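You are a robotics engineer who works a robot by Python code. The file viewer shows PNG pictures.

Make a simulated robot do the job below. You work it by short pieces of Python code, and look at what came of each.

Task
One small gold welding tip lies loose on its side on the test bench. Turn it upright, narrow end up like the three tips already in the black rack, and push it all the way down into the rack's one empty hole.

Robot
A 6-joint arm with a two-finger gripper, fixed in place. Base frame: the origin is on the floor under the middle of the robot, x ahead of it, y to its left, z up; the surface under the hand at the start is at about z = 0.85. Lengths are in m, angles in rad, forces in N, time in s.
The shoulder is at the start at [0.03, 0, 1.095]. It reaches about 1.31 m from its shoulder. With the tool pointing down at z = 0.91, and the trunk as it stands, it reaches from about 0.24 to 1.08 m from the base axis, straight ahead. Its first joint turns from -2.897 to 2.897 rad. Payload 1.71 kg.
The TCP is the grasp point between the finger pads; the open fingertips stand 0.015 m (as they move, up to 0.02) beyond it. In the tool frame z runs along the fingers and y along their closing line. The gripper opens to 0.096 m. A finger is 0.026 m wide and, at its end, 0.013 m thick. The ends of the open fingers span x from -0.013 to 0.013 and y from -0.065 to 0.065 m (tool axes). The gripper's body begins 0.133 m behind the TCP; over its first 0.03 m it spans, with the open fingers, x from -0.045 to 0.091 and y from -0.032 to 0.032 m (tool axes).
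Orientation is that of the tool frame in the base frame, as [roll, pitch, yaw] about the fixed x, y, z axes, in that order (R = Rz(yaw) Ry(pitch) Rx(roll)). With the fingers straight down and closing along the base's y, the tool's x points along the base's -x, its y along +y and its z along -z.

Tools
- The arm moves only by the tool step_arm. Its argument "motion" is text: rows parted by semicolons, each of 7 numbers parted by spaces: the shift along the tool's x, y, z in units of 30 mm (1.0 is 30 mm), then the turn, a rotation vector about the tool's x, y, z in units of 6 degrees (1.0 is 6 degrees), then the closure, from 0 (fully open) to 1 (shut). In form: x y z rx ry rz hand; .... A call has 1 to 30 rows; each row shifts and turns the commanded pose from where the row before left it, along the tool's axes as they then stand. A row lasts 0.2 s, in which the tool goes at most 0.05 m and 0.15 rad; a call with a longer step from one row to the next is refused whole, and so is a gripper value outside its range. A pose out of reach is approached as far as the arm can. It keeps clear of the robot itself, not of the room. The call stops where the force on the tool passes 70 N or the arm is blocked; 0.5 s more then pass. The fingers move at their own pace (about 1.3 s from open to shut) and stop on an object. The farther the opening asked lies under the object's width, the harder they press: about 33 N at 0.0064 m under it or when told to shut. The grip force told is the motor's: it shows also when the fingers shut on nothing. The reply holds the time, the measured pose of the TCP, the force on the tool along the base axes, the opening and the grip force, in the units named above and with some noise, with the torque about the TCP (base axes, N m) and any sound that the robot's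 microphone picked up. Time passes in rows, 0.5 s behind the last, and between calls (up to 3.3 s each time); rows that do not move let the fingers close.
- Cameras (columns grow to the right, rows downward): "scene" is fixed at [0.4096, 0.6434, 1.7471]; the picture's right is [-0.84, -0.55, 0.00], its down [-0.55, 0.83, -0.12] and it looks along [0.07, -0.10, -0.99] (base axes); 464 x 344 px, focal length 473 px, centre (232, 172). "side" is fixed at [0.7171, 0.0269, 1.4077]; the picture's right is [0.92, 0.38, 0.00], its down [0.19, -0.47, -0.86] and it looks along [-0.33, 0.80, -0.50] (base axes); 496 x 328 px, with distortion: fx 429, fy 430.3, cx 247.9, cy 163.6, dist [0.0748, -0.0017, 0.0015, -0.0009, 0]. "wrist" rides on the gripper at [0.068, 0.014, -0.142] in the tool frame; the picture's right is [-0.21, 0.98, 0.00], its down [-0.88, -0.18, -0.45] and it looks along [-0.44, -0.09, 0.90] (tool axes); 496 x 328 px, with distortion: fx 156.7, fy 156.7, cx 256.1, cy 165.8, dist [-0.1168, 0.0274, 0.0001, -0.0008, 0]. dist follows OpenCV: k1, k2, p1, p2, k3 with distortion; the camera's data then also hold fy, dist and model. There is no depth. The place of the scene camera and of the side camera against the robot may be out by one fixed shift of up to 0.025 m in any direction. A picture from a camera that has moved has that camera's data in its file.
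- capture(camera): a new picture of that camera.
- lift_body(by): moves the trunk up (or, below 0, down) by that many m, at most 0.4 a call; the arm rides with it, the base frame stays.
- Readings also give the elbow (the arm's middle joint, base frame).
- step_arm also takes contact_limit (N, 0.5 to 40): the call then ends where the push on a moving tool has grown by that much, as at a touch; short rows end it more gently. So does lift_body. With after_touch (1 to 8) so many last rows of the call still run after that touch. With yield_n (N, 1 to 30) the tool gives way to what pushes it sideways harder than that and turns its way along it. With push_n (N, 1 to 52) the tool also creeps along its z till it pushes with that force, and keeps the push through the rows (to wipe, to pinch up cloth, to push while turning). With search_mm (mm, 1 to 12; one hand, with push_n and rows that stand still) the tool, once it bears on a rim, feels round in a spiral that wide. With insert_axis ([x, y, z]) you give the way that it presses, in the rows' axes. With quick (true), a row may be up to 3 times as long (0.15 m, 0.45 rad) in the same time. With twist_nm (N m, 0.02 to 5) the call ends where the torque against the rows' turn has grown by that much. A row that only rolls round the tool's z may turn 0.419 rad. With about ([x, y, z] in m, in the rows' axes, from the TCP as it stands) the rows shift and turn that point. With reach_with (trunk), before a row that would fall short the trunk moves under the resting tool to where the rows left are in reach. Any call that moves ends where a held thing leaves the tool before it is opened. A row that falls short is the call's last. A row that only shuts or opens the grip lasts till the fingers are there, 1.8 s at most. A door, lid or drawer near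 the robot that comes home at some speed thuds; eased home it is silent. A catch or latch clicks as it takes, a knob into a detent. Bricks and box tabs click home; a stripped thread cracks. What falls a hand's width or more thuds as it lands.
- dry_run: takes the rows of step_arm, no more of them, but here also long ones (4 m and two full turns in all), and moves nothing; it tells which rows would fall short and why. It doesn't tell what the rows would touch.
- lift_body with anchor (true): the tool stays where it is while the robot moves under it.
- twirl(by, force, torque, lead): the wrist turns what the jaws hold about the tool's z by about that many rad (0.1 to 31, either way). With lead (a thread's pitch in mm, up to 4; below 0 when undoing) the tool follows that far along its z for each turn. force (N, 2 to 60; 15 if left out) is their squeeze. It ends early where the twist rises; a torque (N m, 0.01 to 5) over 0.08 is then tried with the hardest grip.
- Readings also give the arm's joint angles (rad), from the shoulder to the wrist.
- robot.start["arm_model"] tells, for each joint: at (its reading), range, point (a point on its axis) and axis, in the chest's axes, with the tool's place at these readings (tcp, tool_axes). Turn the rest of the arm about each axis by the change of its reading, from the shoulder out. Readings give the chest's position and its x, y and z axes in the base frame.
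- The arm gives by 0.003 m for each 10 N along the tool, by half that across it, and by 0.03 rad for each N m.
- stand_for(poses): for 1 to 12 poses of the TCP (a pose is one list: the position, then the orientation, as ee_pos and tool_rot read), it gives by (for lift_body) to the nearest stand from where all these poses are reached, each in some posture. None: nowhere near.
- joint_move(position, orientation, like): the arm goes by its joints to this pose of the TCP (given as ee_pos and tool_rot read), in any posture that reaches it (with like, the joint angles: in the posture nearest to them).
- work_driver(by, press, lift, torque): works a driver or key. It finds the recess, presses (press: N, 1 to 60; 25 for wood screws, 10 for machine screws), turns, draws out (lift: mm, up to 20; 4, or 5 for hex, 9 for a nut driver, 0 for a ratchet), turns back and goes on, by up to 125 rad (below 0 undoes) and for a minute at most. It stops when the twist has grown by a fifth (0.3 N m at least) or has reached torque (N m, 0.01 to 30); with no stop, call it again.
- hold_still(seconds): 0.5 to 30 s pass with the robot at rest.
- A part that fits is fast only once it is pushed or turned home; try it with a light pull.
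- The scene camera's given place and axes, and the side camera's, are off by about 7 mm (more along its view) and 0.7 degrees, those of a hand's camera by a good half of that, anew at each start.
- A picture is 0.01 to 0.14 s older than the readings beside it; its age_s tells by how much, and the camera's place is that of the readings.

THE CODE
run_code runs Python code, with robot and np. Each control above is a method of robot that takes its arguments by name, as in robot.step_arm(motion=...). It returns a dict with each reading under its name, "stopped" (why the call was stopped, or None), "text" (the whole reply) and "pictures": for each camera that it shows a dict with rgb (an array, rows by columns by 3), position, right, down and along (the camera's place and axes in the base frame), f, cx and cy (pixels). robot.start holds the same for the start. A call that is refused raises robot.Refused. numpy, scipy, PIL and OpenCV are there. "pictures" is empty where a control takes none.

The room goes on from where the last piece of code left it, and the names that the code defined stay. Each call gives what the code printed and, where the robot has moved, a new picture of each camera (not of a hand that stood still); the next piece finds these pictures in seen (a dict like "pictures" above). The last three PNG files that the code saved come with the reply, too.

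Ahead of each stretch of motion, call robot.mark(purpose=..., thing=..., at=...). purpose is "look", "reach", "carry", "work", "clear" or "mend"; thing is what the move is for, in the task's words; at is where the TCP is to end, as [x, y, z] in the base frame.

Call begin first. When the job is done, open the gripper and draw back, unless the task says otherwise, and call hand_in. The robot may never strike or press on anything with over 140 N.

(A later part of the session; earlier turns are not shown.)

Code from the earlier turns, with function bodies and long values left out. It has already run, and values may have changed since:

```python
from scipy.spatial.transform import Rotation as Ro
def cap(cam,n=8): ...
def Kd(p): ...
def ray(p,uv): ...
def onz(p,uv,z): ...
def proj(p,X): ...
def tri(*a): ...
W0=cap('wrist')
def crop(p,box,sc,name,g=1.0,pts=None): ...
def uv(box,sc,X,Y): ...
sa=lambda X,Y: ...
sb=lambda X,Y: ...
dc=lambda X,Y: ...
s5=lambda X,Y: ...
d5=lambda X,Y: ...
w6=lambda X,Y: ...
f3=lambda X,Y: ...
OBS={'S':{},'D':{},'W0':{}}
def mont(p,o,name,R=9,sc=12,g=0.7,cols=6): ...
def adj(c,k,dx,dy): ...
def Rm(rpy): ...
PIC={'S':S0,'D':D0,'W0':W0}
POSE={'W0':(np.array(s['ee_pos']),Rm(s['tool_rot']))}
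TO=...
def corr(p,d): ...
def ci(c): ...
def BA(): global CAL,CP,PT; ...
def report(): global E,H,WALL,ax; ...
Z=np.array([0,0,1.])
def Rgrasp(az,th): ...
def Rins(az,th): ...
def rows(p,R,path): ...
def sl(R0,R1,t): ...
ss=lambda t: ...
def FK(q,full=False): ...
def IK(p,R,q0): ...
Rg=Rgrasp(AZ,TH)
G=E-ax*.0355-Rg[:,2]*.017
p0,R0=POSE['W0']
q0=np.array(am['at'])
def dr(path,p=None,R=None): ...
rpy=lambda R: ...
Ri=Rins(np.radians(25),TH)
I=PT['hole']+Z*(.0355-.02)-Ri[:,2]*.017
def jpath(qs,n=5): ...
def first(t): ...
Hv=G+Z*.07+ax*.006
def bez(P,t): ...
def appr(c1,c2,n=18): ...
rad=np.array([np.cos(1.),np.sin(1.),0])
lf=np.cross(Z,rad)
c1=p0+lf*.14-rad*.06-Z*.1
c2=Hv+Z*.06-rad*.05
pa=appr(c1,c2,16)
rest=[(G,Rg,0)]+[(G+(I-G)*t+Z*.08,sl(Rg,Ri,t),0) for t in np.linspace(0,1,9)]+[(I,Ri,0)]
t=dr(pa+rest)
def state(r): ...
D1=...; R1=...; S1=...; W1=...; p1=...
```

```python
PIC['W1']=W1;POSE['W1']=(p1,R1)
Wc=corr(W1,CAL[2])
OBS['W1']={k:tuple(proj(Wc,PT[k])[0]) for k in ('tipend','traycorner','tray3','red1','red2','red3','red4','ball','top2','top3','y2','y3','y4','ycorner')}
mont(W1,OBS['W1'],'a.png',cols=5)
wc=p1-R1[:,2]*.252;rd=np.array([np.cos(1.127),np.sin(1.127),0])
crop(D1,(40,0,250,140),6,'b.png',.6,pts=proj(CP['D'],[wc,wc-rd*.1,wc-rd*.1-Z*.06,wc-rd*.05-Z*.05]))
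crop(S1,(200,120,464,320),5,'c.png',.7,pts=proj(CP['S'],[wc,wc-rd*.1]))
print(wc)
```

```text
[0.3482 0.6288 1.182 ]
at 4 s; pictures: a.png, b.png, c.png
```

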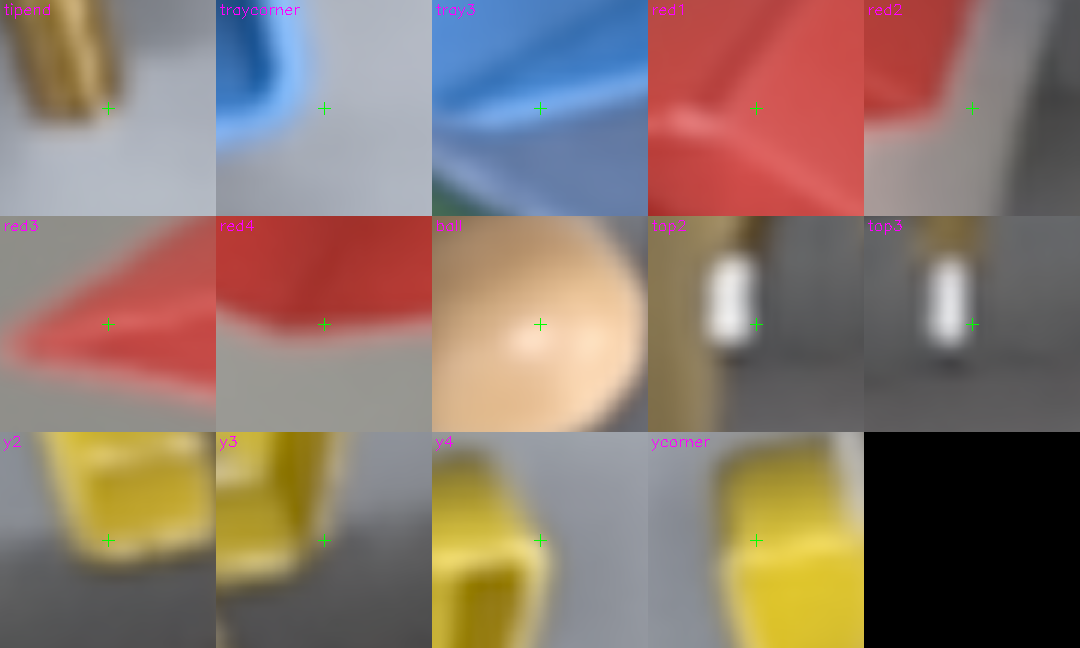

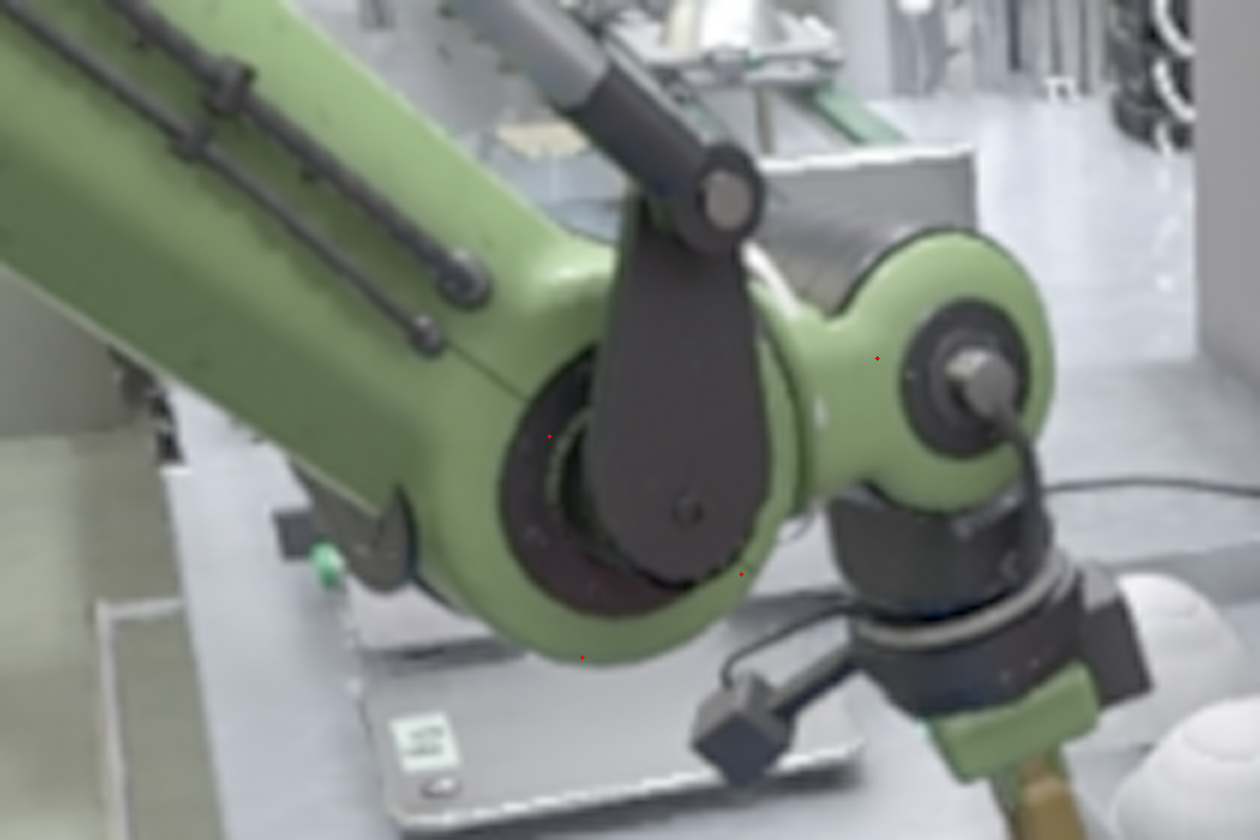

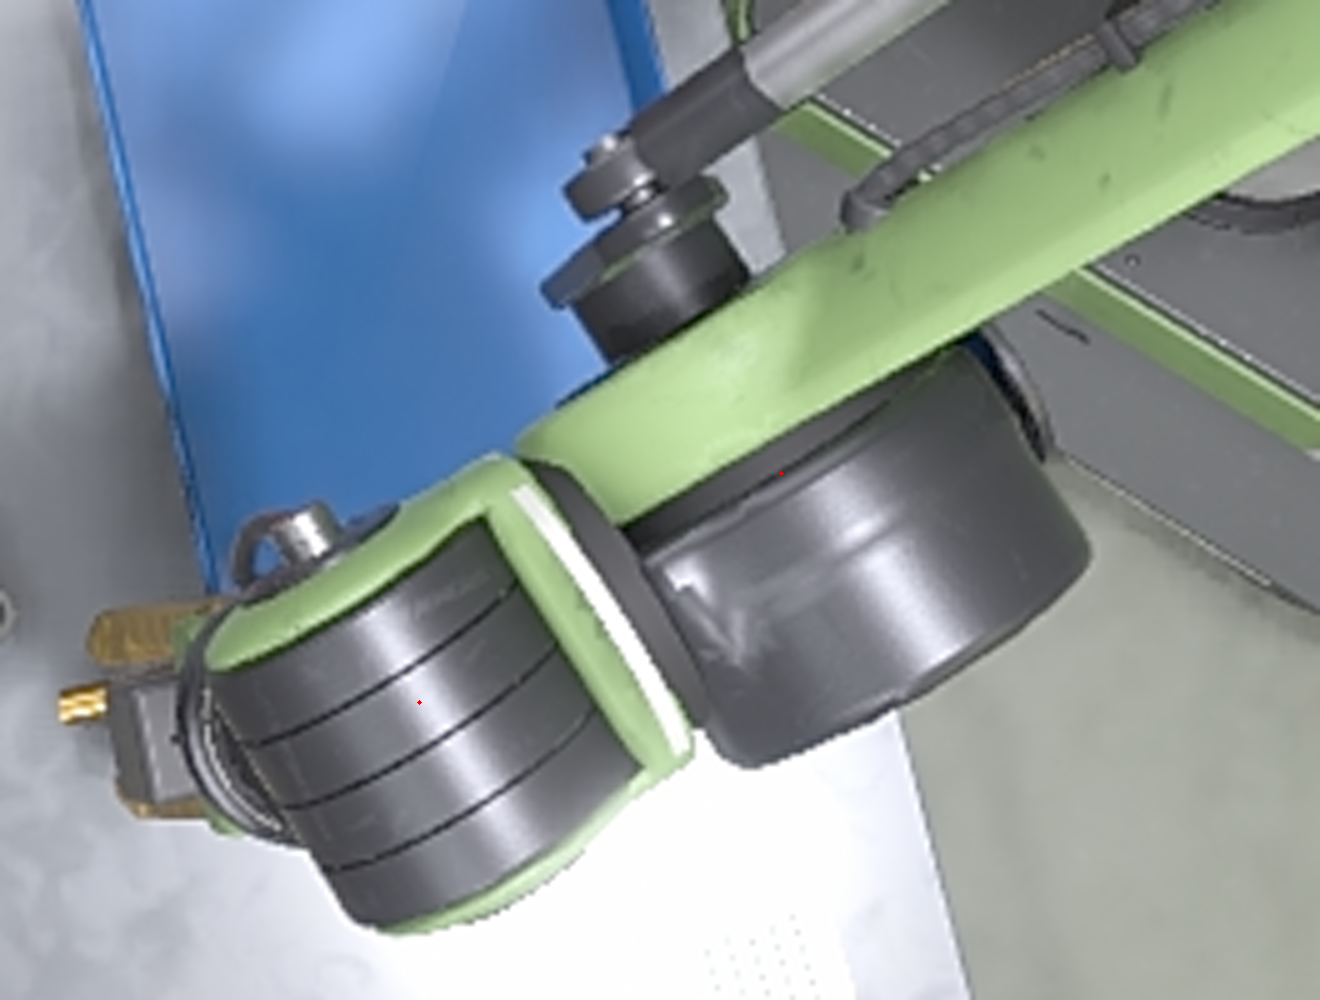

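```python
for k,d in {'tipend':(-33,3),'traycorner':(-38,3),'red1':(-35,20),'red2':(-38,10),'red3':(-100,25),'red4':(-42,12),'ball':(-42,-30),'top2':(-27,30),'top3':(-24,32),'y2':(-17,20),'y3':(-28,27),'y4':(-8,15),'ycorner':(-22,17)}.items(): adj('W1',k,*d)
del OBS['W1']['tray3']
OBS['W1']['ball']=f3(1087,499)
mont(W1,OBS['W1'],'a.png',cols=5,R=15,sc=8)
BA();report()
crop(W1,(205,100,305,190),11,'b.png',.7)
crop(D1,(205,155,260,225),16,'c.png',.7,pts=proj(CP['D'],[p1+R1@np.array([x,y,.02]) for x in(-.013,0,.013) for y in (-.029,)]))
print(W1['position'],R1.T@(W1['position']-p1),R0.T@(W0['position']-p0))
```

```text
S rms 0.1888421247991882 {}
D rms 0.259438800845018 {}
W0 rms 0.5179727279104432 {'ycorner': [0.4, 1.4], 'y3': [-0.3, 0.8], 'ball': [-2.2, -0.3]}
W1 rms 0.4078888325435024 {'ball': [0.8, 0.5]}
tool D W0 [-0.9513  1.1055]
tool D W0 [-0.2343 -0.3715]
tool S W0 [0.8013 0.3569]
[[ 0.0041 -0.0104  0.0234  0.0006 -0.0049  0.0135]
 [-0.0089  0.0129  0.0119 -0.0018  0.0025  0.0005]
 [ 0.003   0.0047  0.001   0.0015 -0.0001  0.002 ]]
[[0.0044 0.0043 0.0036 0.0054 0.0057 0.004 ]
 [0.0031 0.0029 0.0042 0.0033 0.0038 0.0035]
 [0.0013 0.0017 0.0016 0.0028 0.0029 0.0034]]
ball [0.3446 0.8349 0.9075] [0.0014 0.0037 0.0029]
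hole [0.7091 0.7032 0.8758] [0.0027 0.0025 0.0025]
paper [0.2079 0.6599 0.8506] [0.0013 0.0018 0.0022]
paper2 [0.1561 0.6026 0.8505] [0.0014 0.0017 0.0024]
red1 [0.6525 0.5189 0.9177] [0.0023 0.002  0.002 ]
red2 [0.7828 0.6481 0.9182] [0.003  0.0025 0.0021]
red3 [0.7811 0.3866 0.9178] [0.0031 0.0027 0.0022]
red4 [0.9123 0.5164 0.9178] [0.0039 0.0029 0.0022]
ring [0.4614 0.6838 0.8582] [0.0017 0.0019 0.0025]
scrA [0.732  0.7061 0.8776] [0.0028 0.0025 0.0024]
scrB [0.7065 0.6808 0.8777] [0.0027 0.0024 0.0024]
scrD [0.6073 0.7794 0.8777] [0.0024 0.0024 0.0024]
tipend [0.4211 0.6982 0.8566] [0.0015 0.0017 0.0022]
top1 [0.6846 0.7282 0.915 ] [0.0026 0.0023 0.0022]
top2 [0.6601 0.7529 0.9155] [0.0025 0.0023 0.0022]
top3 [0.6356 0.7769 0.9153] [0.0024 0.0023 0.0022]
tray2 [0.2228 0.5322 0.8975] [0.0012 0.0013 0.0021]
tray3 [0.5955 0.4332 0.8979] [0.0021 0.002  0.0021]
tray4 [0.4571 0.2959 0.8977] [0.002  0.0022 0.0022]
traycorner [0.3602 0.6697 0.8978] [0.0012 0.0014 0.0021]
y2 [0.6041 0.8843 0.8741] [0.0025 0.0028 0.0024]
y3 [0.5168 0.9731 0.874 ] [0.0024 0.0035 0.0024]
y4 [0.4422 0.8987 0.8738] [0.0019 0.003  0.0024]
ycorner [0.5276 0.809  0.8733] [0.002  0.0023 0.0023]
end [0.4208 0.6982 0.8566] hexend [0.3869 0.6657 0.8566] len 0.04695163331641696 0.05989790946530788 az 43.82813932833032
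wall normal [0.7089 0.7053 0.    ] end to wall centre 0.06313547796129697 outer 0.059256405062972035
[0.3109 0.6143 1.0583] [ 0.0677  0.0152 -0.142 ] [ 0.067   0.0145 -0.1406]
at 4 s; pictures: a.png, b.png, c.png
```

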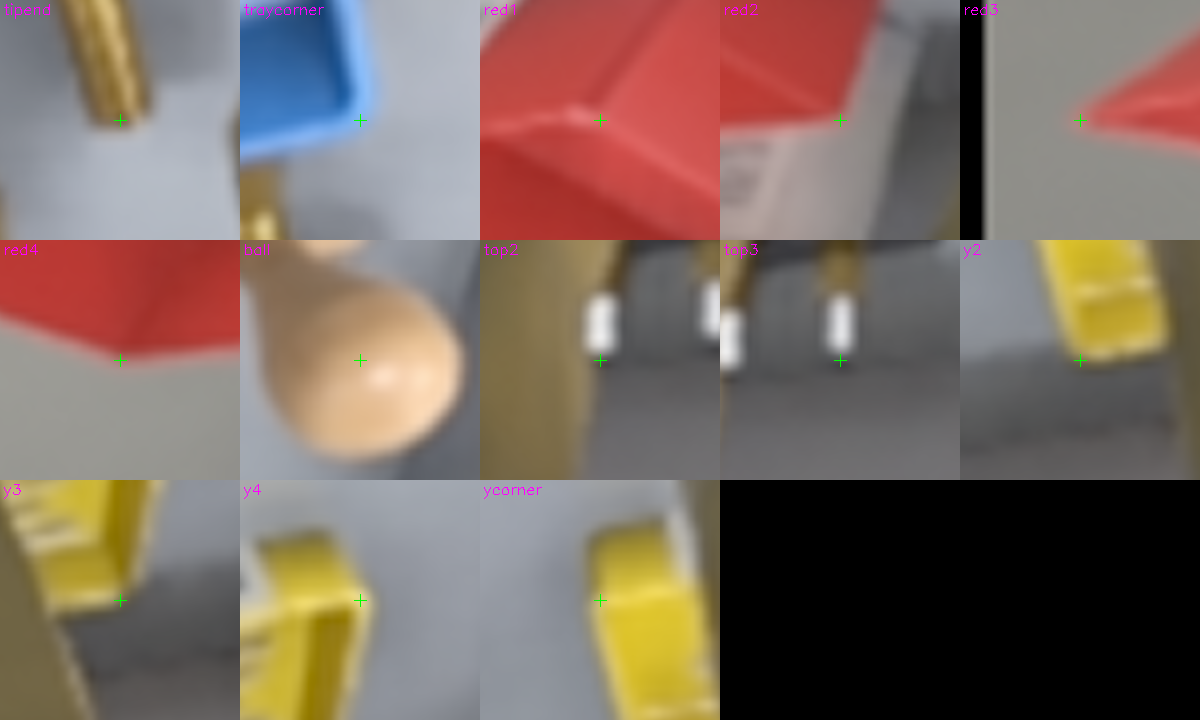

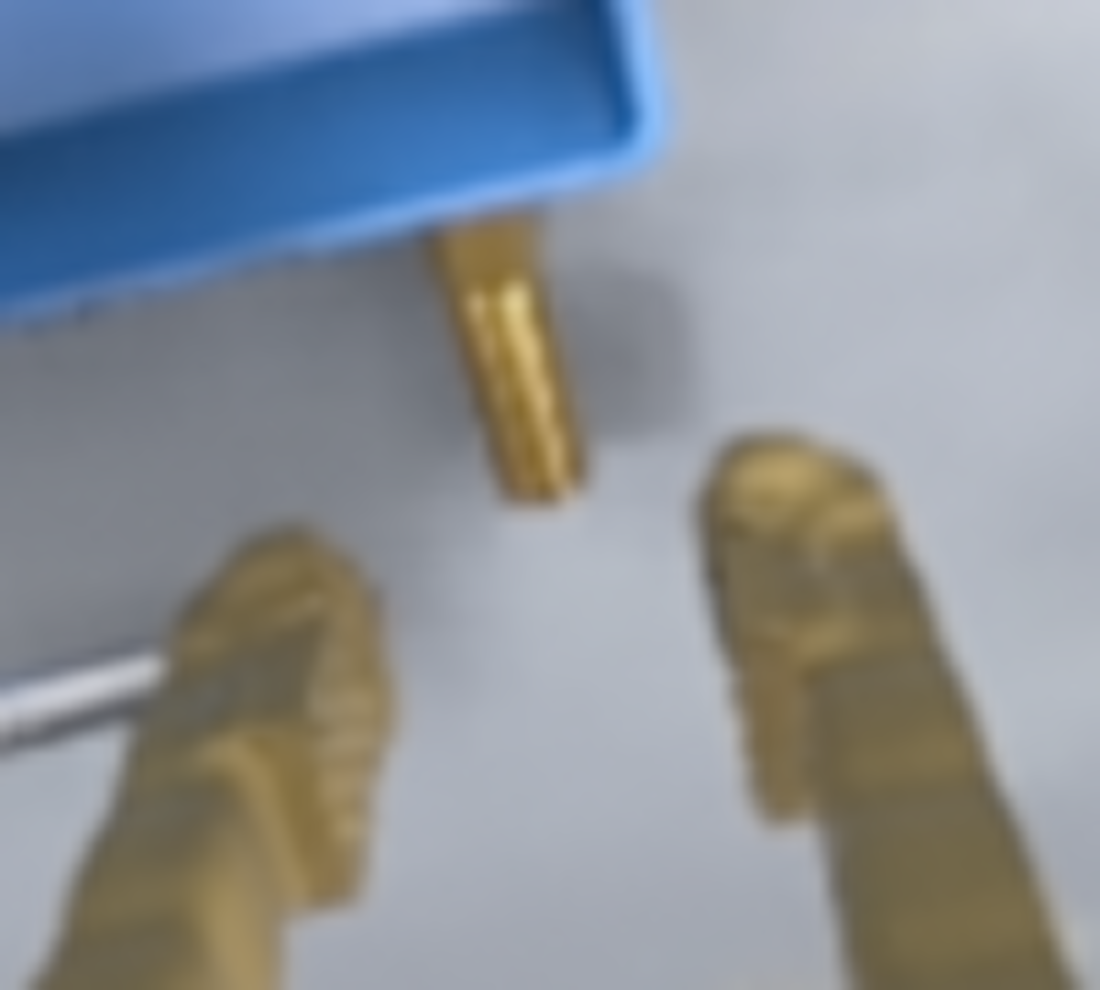

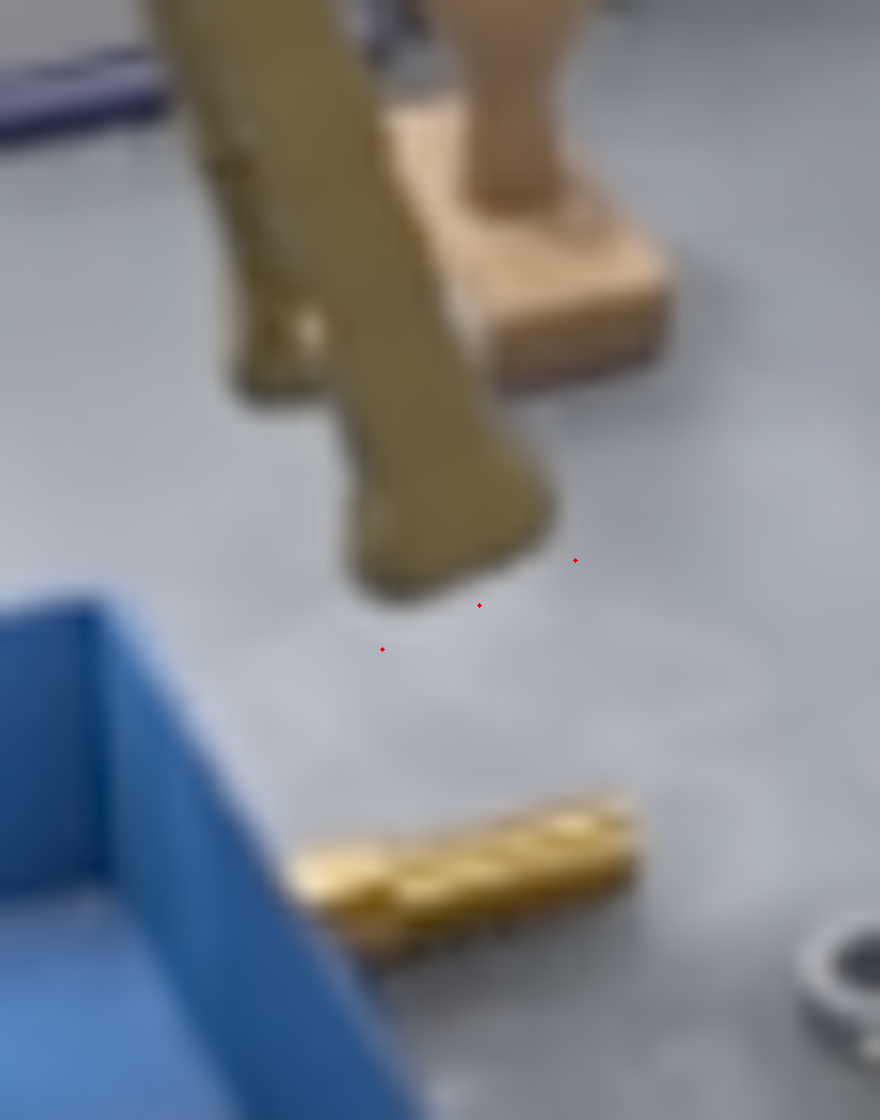

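```python
def toolcam(d=None):
    A=np.array([W1['right'],W1['down'],W1['along']])@R1
    q=dict(W1);q['position']=np.array([.068,.014,-.142]);q['right'],q['down'],q['along']=A
    return corr(q,CAL[2] if d is None else d)
wb=lambda X,Y:uv((205,100),11,X,Y)
def onx(p,u,x): o,v=ray(p,u);return o+v*(x-o[0])/v[0]
def chk():
    T=toolcam()
    print('apex',onz(T,wb(295,523),.018),onz(T,wb(770,430),.018))
    print('open apex',onz(T,uv((175,120),8,218,285),.013),onz(T,uv((175,120),8,1068,120),.013))
    print('padrear',onx(T,wb(355,900),-.009),onx(T,wb(762,822),-.009))
    print('inner',onz(T,wb(384,600),.014),onz(T,wb(702,530),.014))
    print('pivots',onx(T,f3(557,945),.0105),onx(T,f3(913,925),.0105))
chk()
for c in ('W0','D','W1'): OBS[c].pop('ball',None)
TO.append(('D','W1',[0,-.0225,.013],uv((205,155),16,448,510),1.0))
TO.append(('W1','W1',[.0115,-.021,.0185],wb(295,523),1.0));TO.append(('W1','W1',[.0115,.021,.0185],wb(770,430),1.0))
BA();report();chk()
print('tip end in tool',R1.T@(E-p1),R1.T@(H-p1))
for X,Y in [(457,300),(547,282),(500,490),(587,472),(430,240),(540,215),(500,286)]: 
    q=onz(CP['W1'],wb(X,Y),E[2]+(.006 if X==500 and Y==286 else 0));print((E-q)@ax,(q-E)@np.cross(Z,ax))
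```

```text
apex [ 0.0127 -0.0217  0.018 ] [0.0123 0.0257 0.018 ]
open apex [ 0.0123 -0.0548  0.013 ] [0.0112 0.0601 0.013 ]
padrear [-0.009  -0.0173 -0.0195] [-0.009   0.0175 -0.019 ]
inner [ 0.0044 -0.0144  0.014 ] [0.005  0.0174 0.014 ]
pivots [ 0.0105 -0.0165 -0.1255] [ 0.0105  0.018  -0.1262]
S rms 0.1937667207651457 {}
D rms 0.2484735321176588 {}
W0 rms 0.37784342864871523 {'ycorner': [0.4, 1.4]}
W1 rms 0.37808291232379637 {'y3': [0.8, -0.6]}
tool D W0 [-0.7672  0.7513]
tool D W0 [-0.1029 -0.5047]
tool S W0 [0.8093 0.8372]
tool D W1 [0.0046 1.4125]
tool W1 W1 [1.1354 0.2595]
tool W1 W1 [-4.2186  0.8975]
[[ 0.0031 -0.01    0.0235  0.0025 -0.0033  0.014 ]
 [-0.0082  0.0146  0.0109  0.0003  0.0015  0.0009]
 [ 0.0016  0.0053  0.0007  0.0019  0.0006  0.0034]]
[[0.0044 0.0043 0.0029 0.0052 0.0055 0.0038]
 [0.003  0.0027 0.0033 0.0031 0.0037 0.0034]
 [0.0009 0.001  0.0012 0.0027 0.0026 0.0032]]
hole [0.7092 0.7018 0.8765] [0.0021 0.002  0.0021]
paper [0.208  0.6589 0.8515] [0.0012 0.0017 0.0019]
paper2 [0.1563 0.6017 0.8514] [0.0013 0.0016 0.0021]
red1 [0.6528 0.5178 0.9178] [0.0017 0.0017 0.0017]
red2 [0.7829 0.6469 0.9183] [0.0023 0.0021 0.0018]
red3 [0.7816 0.3855 0.9176] [0.0024 0.0023 0.0018]
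red4 [0.9126 0.5151 0.9178] [0.0031 0.0025 0.0019]
ring [0.4617 0.6826 0.8591] [0.0012 0.0015 0.0022]
scrA [0.732  0.7047 0.8783] [0.0022 0.0021 0.002 ]
scrB [0.7066 0.6794 0.8783] [0.0021 0.002  0.002 ]
scrD [0.6074 0.7781 0.8784] [0.0019 0.002  0.002 ]
tipend [0.4215 0.697  0.8575] [0.0011 0.0013 0.0019]
top1 [0.6847 0.7268 0.9157] [0.002  0.0019 0.0018]
top2 [0.6603 0.7515 0.9162] [0.002  0.0018 0.0017]
top3 [0.6358 0.7755 0.9161] [0.0019 0.0018 0.0017]
tray2 [0.2231 0.5313 0.898 ] [0.0011 0.0011 0.0018]
tray3 [0.5958 0.4319 0.8984] [0.0016 0.0016 0.0017]
tray4 [0.4571 0.2948 0.8982] [0.0017 0.0018 0.0018]
traycorner [0.3607 0.6686 0.8985] [0.0008 0.0011 0.0017]
y2 [0.6042 0.8825 0.8753] [0.002  0.0023 0.0019]
y3 [0.517  0.9714 0.8752] [0.0021 0.003  0.0019]
y4 [0.4425 0.897  0.8751] [0.0016 0.0025 0.0019]
ycorner [0.5278 0.8074 0.8745] [0.0016 0.0018 0.0018]
end [0.4211 0.697  0.8575] hexend [0.3873 0.6646 0.8575] len 0.046884406607795796 0.05981378374483922 az 43.785876368627754
wall normal [0.7095 0.7047 0.    ] end to wall centre 0.06289841497644325 outer 0.0591000760729635
apex [ 0.0125 -0.0232  0.018 ] [0.012  0.0244 0.018 ]
open apex [ 0.0122 -0.0563  0.013 ] [0.0109 0.059  0.013 ]
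padrear [-0.009  -0.0186 -0.02  ] [-0.009   0.0161 -0.0196]
inner [ 0.0042 -0.0158  0.014 ] [0.0048 0.0161 0.014 ]
pivots [ 0.0105 -0.018  -0.126 ] [ 0.0105  0.0165 -0.1267]
tip end in tool [-0.0124 -0.0025  0.0872] [ 0.0329 -0.0023  0.0751]
0.03168165387068254 -0.005108363487605516
0.03151841025575346 0.006751632122370457
0.0019245754453340786 -0.00615249856800135
0.0019698057762422582 0.006276952408576266
0.04058951241142037 -0.006455388397825755
0.0407466740017357 0.0077801751538078565
0.03528267296007055 0.0012183616944514196
at 4 s; pictures: none, as the robot has not moved
```

```python
print([robot.capture(camera='wrist')['pictures']['wrist']['position'] for i in range(3)])
def camR(p):
    A=np.array([p['right'],p['down'],p['along']]).T;U,_,V=np.linalg.svd(A);return U@V
RTC=Ro.from_matrix([R0.T@camR(W0),R1.T@camR(W1)]).mean().as_matrix();OTC=np.array([.0677,.0144,-.1416])
def pose(p=None):
    p=p or robot.capture(camera='wrist')['pictures']['wrist']
    R=camR(p)@RTC.T;return p['position']-R@OTC,R
pc,Rc=pose();print(pc,p1)
TH=np.radians(14.5);Rg=Rgrasp(np.radians(43.9),TH)
G=E-ax*.0368-Rg[:,2]*.0163
G1=G+Z*.012
pa=[(bez([pc,G1+Z*.03,G1],ss(t)),sl(Rc,Rg,ss(t)),.66) for t in np.linspace(0,1,8)[1:]]
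robot.mark(purpose='reach',thing='gold welding tip',at=G.tolist())
r=robot.step_arm(motion=rows(pc,Rc,pa),contact_limit=4);print(r['text'])
W2=cap('wrist');D2=cap('side');S2=cap('scene');p2,R2=pose(W2);print(p2-G1,state(r)[0]-G1,Ro.from_matrix(Rg.T@R2).as_rotvec())
crop(W2,(205,100,315,205),10,'a.png',.7,pts=proj(corr(W2,CAL[2]),[E,H,PT['traycorner']]));crop(D2,(200,165,260,230),16,'b.png',.7)
```

```text
[array([0.3109, 0.6143, 1.0583]), array([0.3109, 0.6143, 1.0583]), array([0.3109, 0.6143, 1.0583])]
[0.3939 0.675  0.9389] [0.3947 0.6746 0.9386]
time: 7.2
ee_pos: [0.3919, 0.67, 0.8859]
tool_rot: [-3.139, 0.253, -2.372]
wrist_force: [0.4, -0.1, 0.0]
torque: [0.01, -0.02, 0.0]
finger_gap: 0.0317
gripper_force: 0.0
joint angles: [-1.124, 0.653, 0.0, 2.459, -0.106, 1.328, 0.368]
elbow: [0.1602, 0.2766, 1.492]
joints allow a turn about the tool's z of: [2.618, -3.316]
trunk travel left (down, up): [-0.262, 0.128]
chest position: [0.0159, 0.0009, 1.0952]
chest axes: [[0.9999, 0.0, -0.0155], [0.0, 1.0, 0.0], [0.0155, 0.0, 0.9999]]
[ 0.0016 -0.0002 -0.002 ] [0.0003 0.0013 0.0006] [ 0.0048  0.0018 -0.0014]
at 7 s; pictures: scene, wrist, side, a.png, b.png
```

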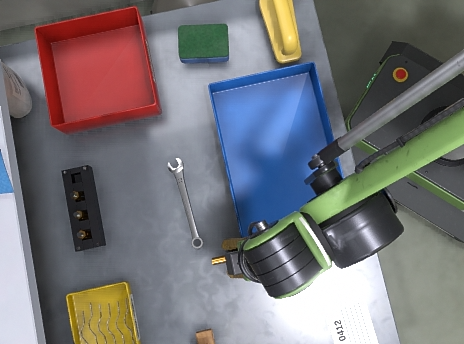

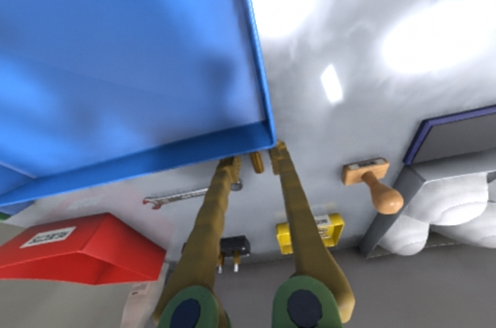

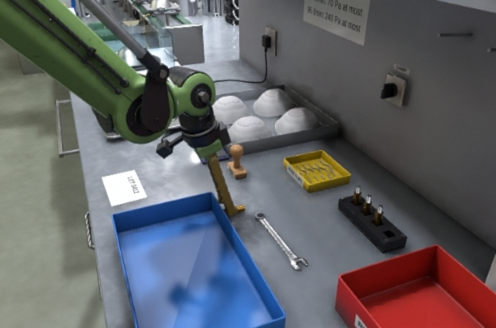

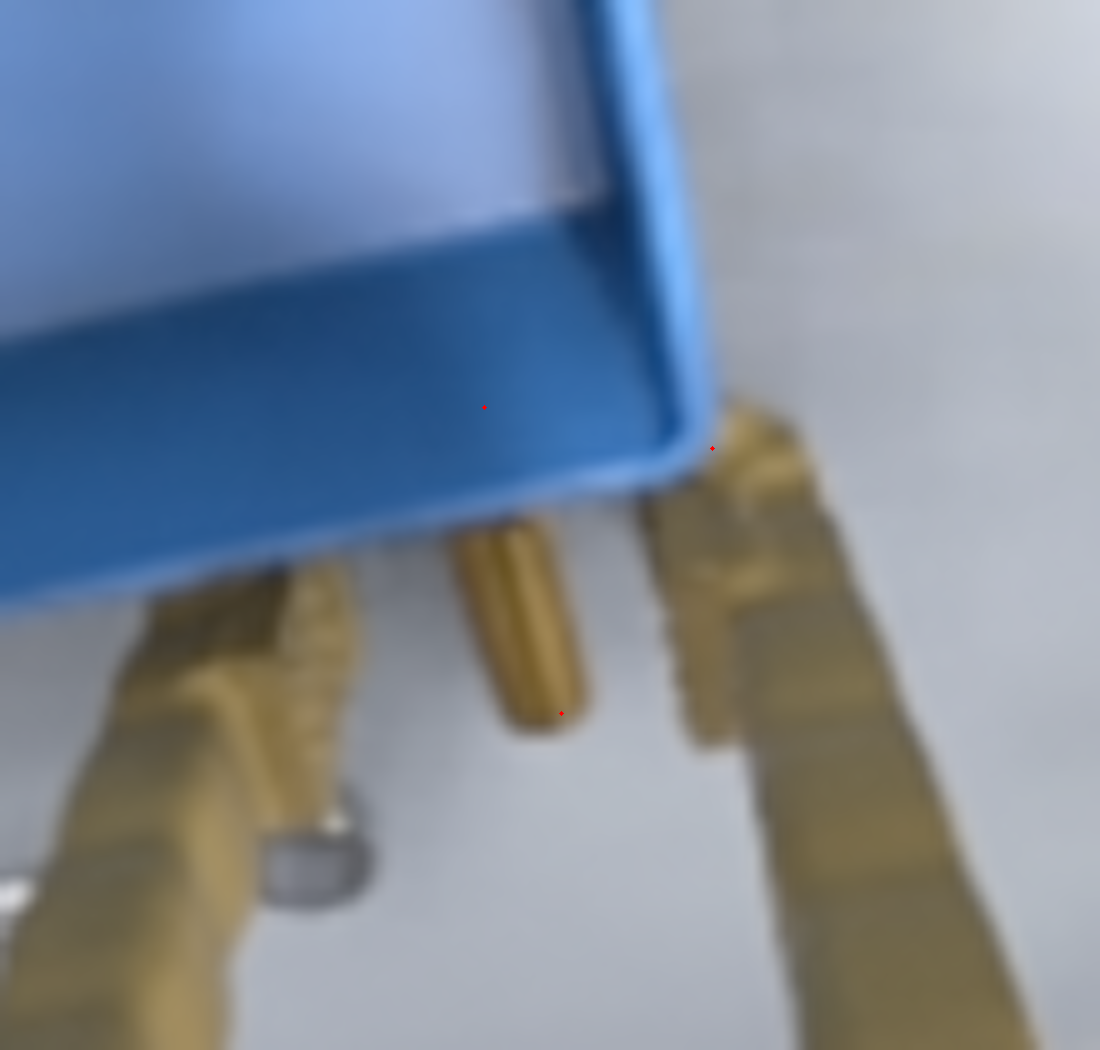

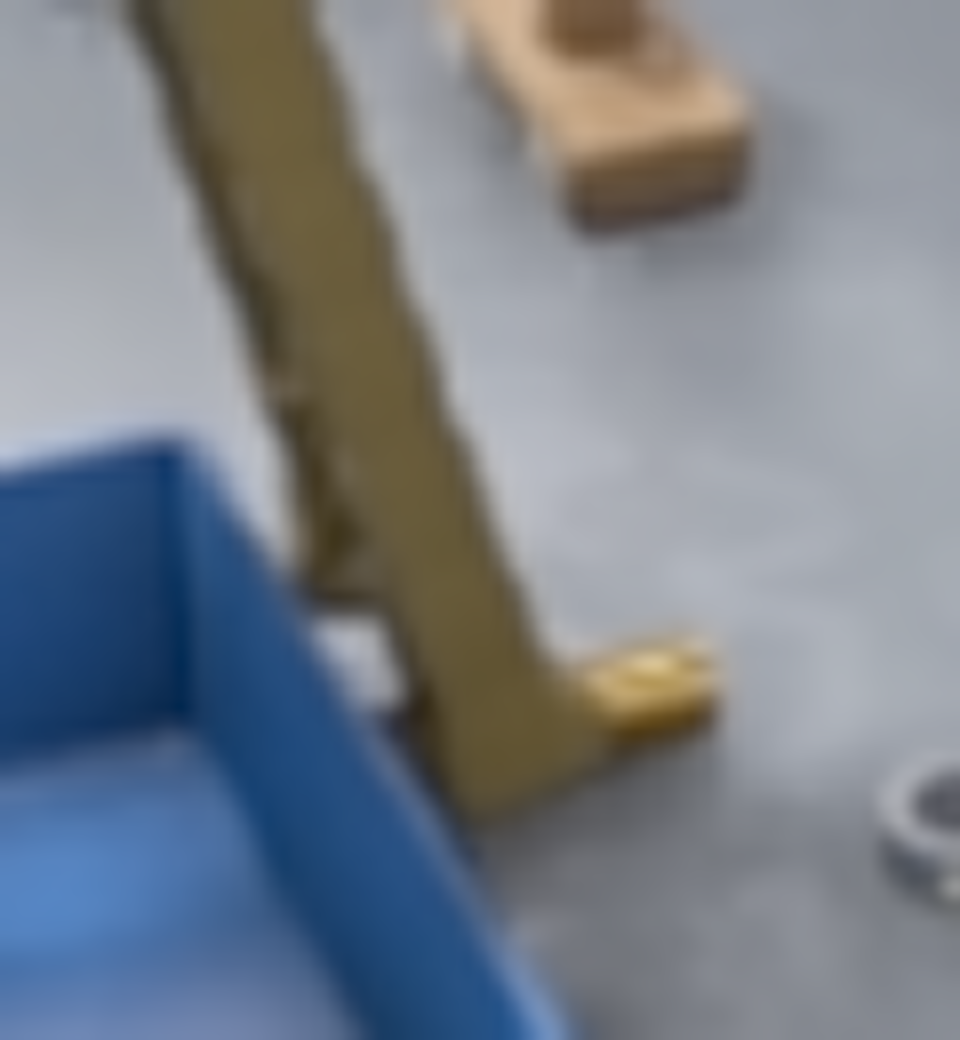

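```python
def fuse(r,W):
    a,A=state(r) if isinstance(r,dict) else r
    b,B=pose(W);return a*.8+b*.2,sl(A,B,.3)
def setview(k,W,P):
    POSE[k]=P;q=dict(W);q['position']=P[0]+P[1]@OTC;q['right'],q['down'],q['along']=(P[1]@RTC).T;PIC[k]=q
r2=r
setview('W0',W0,fuse((p0,R0),W0));setview('W1',W1,fuse((p1,R1),W1));setview('W2',W2,fuse(r2,W2))
Wc=corr(PIC['W2'],CAL[2])
OBS['W2']={k:tuple(proj(Wc,PT[k])[0]) for k in ('tipend','traycorner','ring','red1','red2','top3','y2','y3','y4','ycorner')}
mont(W2,OBS['W2'],'a.png',cols=5)
p2,R2=POSE['W2'];print(p2-G1)
crop(D2,(200,165,260,230),16,'b.png',.7,pts=proj(CP['D'],[E]+[p2+R2@np.array([x,-.0235,z]) for x,z in((-.013,.015),(0,.02),(.013,.015),(.0095,-.02),(-.0095,-.02))]))
```

```text
[0.0005 0.001  0.0001]
at 7 s; pictures: a.png, b.png
```

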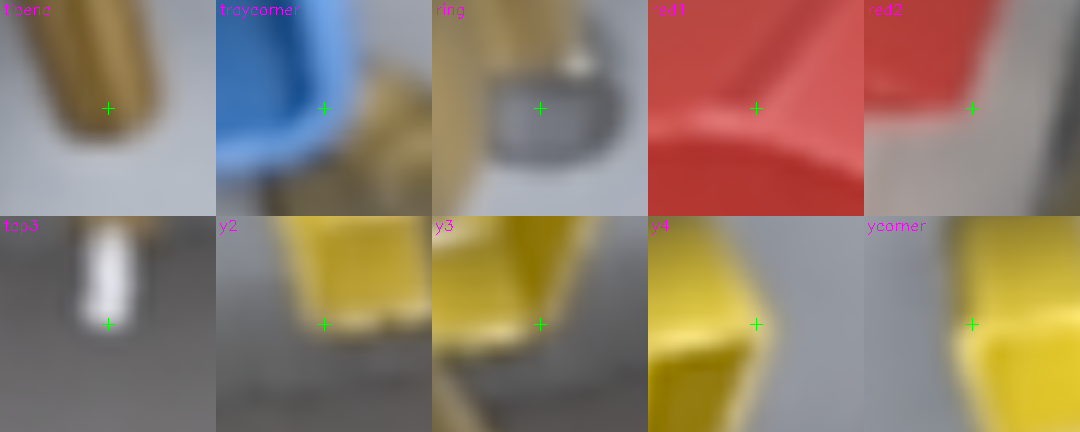

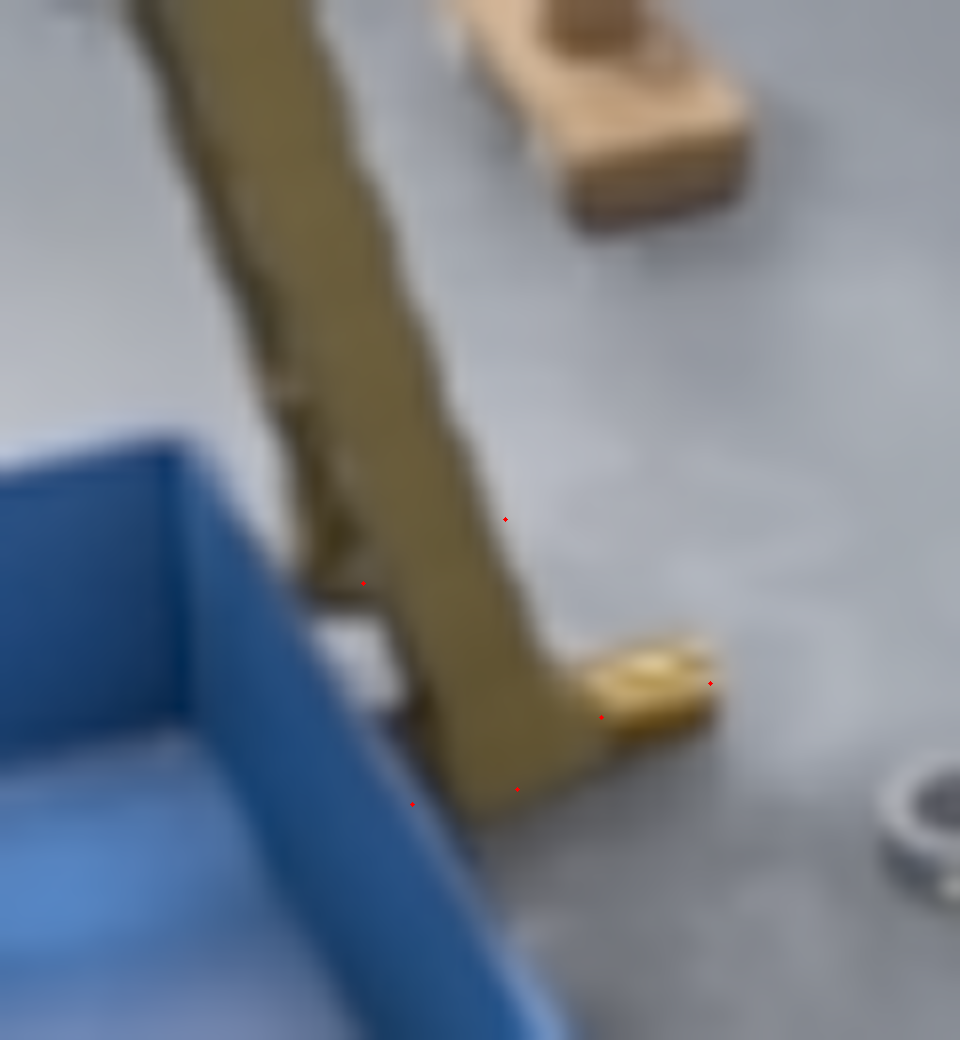

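```python
Gt=G-ax*.0004
hs=[.009,.0065,.0045,.003,.002,.001,0,-.001,-.002,-.003,-.004]
pa=[(Gt+Z*h_,Rg,.66) for h_ in hs]
r=robot.step_arm(motion=rows(p2,R2,pa),contact_limit=2.5);print(r['text'],r['stopped'])
p3,R3=state(r);print(p3-Gt)
W3=cap('wrist',4);D3=cap('side',4)
crop(W3,(205,110,315,215),10,'a.png',.7);crop(D3,(200,165,260,230),16,'b.png',.6)
```

```text
time: 9.9
ee_pos: [0.392, 0.6679, 0.8714]
tool_rot: [-3.139, 0.253, -2.372]
wrist_force: [0.8, 0.1, -0.3]
torque: [-0.01, -0.03, 0.0]
finger_gap: 0.0317
gripper_force: 0.1
joint angles: [-1.124, 0.672, 0.0, 2.485, -0.106, 1.328, 0.367]
elbow: [0.1624, 0.281, 1.4842]
joints allow a turn about the tool's z of: [2.618, -3.316]
trunk travel left (down, up): [-0.262, 0.128]
chest position: [0.016, 0.0009, 1.0952]
chest axes: [[0.9999, 0.0, -0.0156], [0.0, 1.0, -0.0001], [0.0156, 0.0001, 0.9999]]
stopped in row 11: the force on the tool changed by as much as was asked; the commanded pose now lies on the row's line, as far along as the tool got stopped in row 11: the force on the tool changed by as much as was asked; the commanded pose now lies on the row's line, as far along as the tool got
[ 0.0007 -0.0005 -0.0019]
at 10 s; pictures: scene, wrist, side, a.png, b.png
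```

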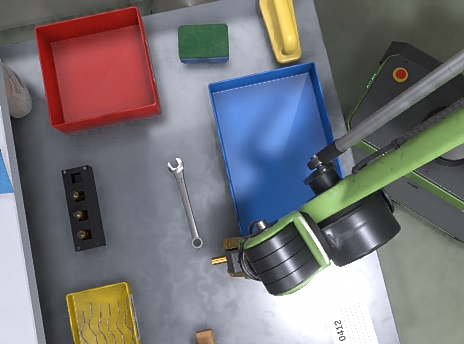

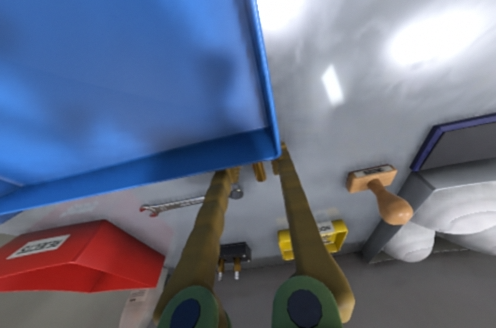

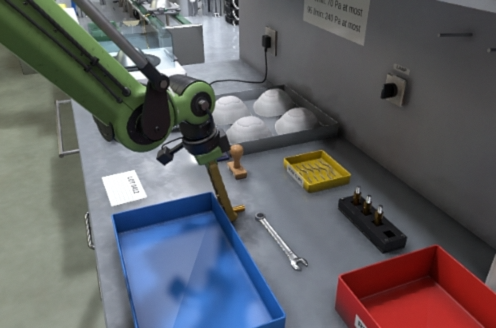

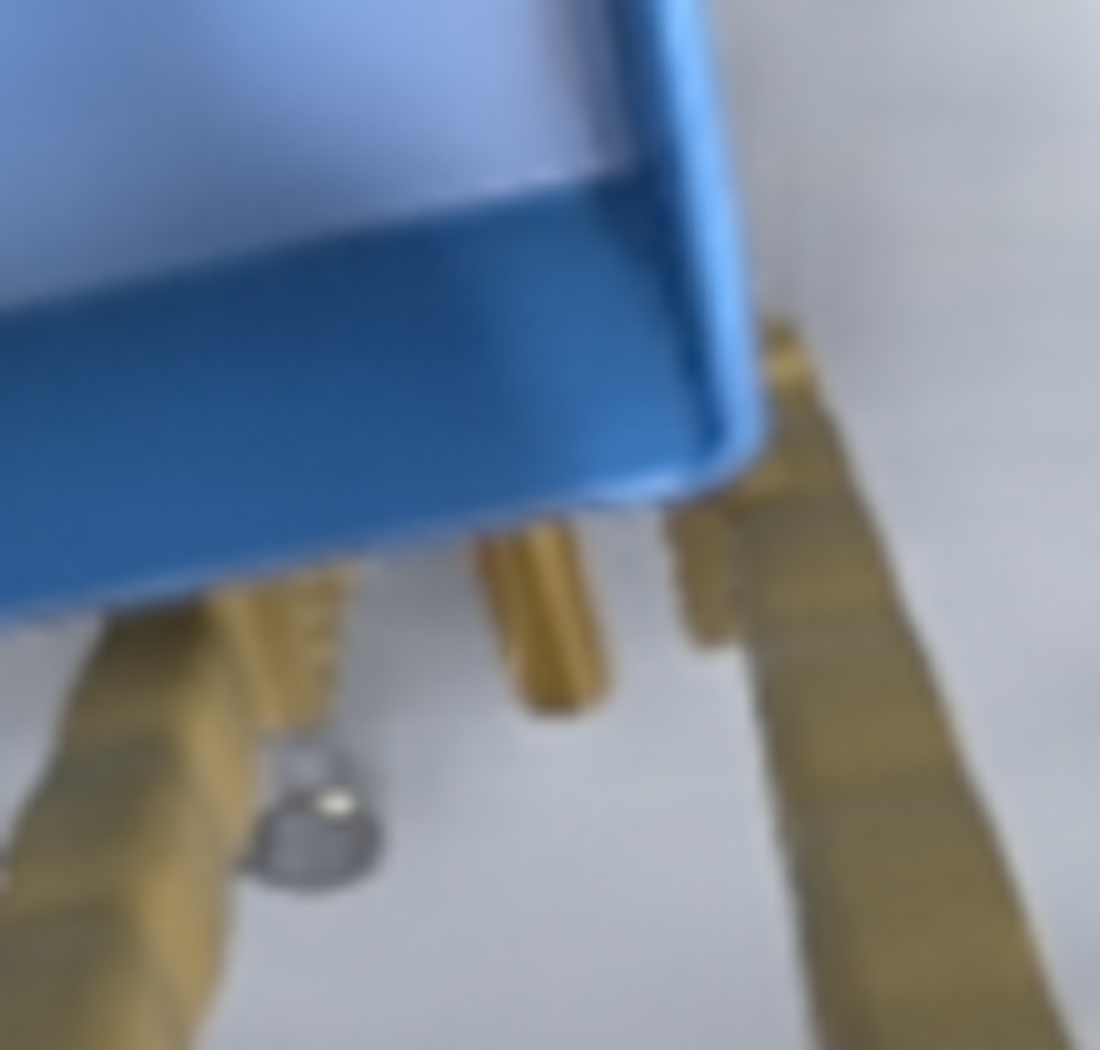

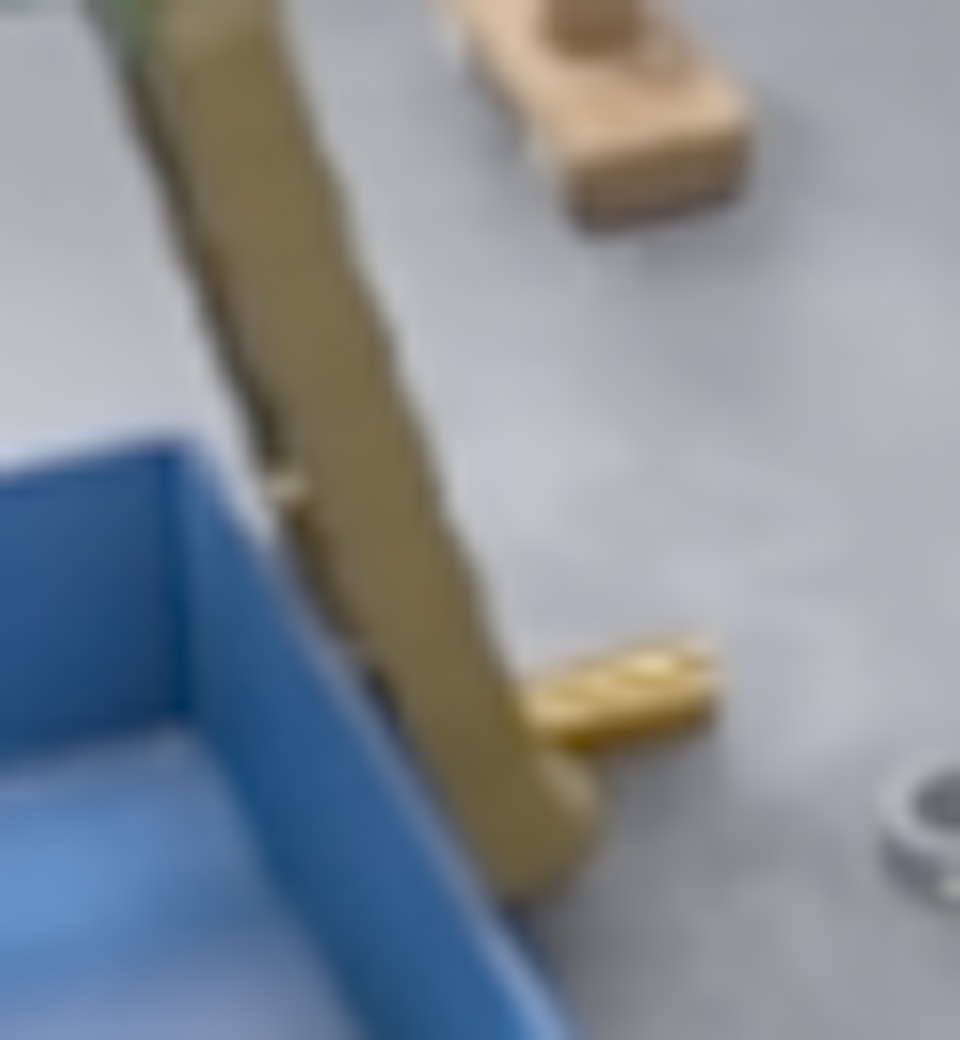

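```python
pa=[(p3+Z*.0005,R3,g) for g in (.73,.79,.83,.86,.89,.92,1,1)]
r=robot.step_arm(motion=rows(p3,R3,pa));print(r['text'])
r4=r;p4,R4=state(r)
W4=cap('wrist',4);D4=cap('side',4);S4=cap('scene',4)
crop(W4,(205,110,315,215),10,'a.png',.7);crop(D4,(200,165,260,230),16,'b.png',.6);crop(S4,(195,225,265,290),14,'c.png',.7)
```

```text
time: 12.2
ee_pos: [0.3922, 0.668, 0.8723]
tool_rot: [3.141, 0.259, -2.372]
wrist_force: [0.1, 0.5, -0.4]
mean force: [0.06, 0.01, 0.06]
torque: [0.02, 0.04, 0.0]
finger_gap: 0.0147
gripper_force: 33.4
joint angles: [-1.124, 0.67, 0.0, 2.487, -0.103, 1.321, 0.365]
elbow: [0.1618, 0.2809, 1.4882]
joints allow a turn about the tool's z of: [2.618, -3.316]
trunk travel left (down, up): [-0.262, 0.128]
chest position: [0.016, 0.001, 1.0952]
chest axes: [[0.9999, 0.0, -0.0156], [0.0, 1.0, -0.0002], [0.0156, 0.0002, 0.9999]]
at 12 s; pictures: scene, wrist, side, a.png, b.png, c.png
```

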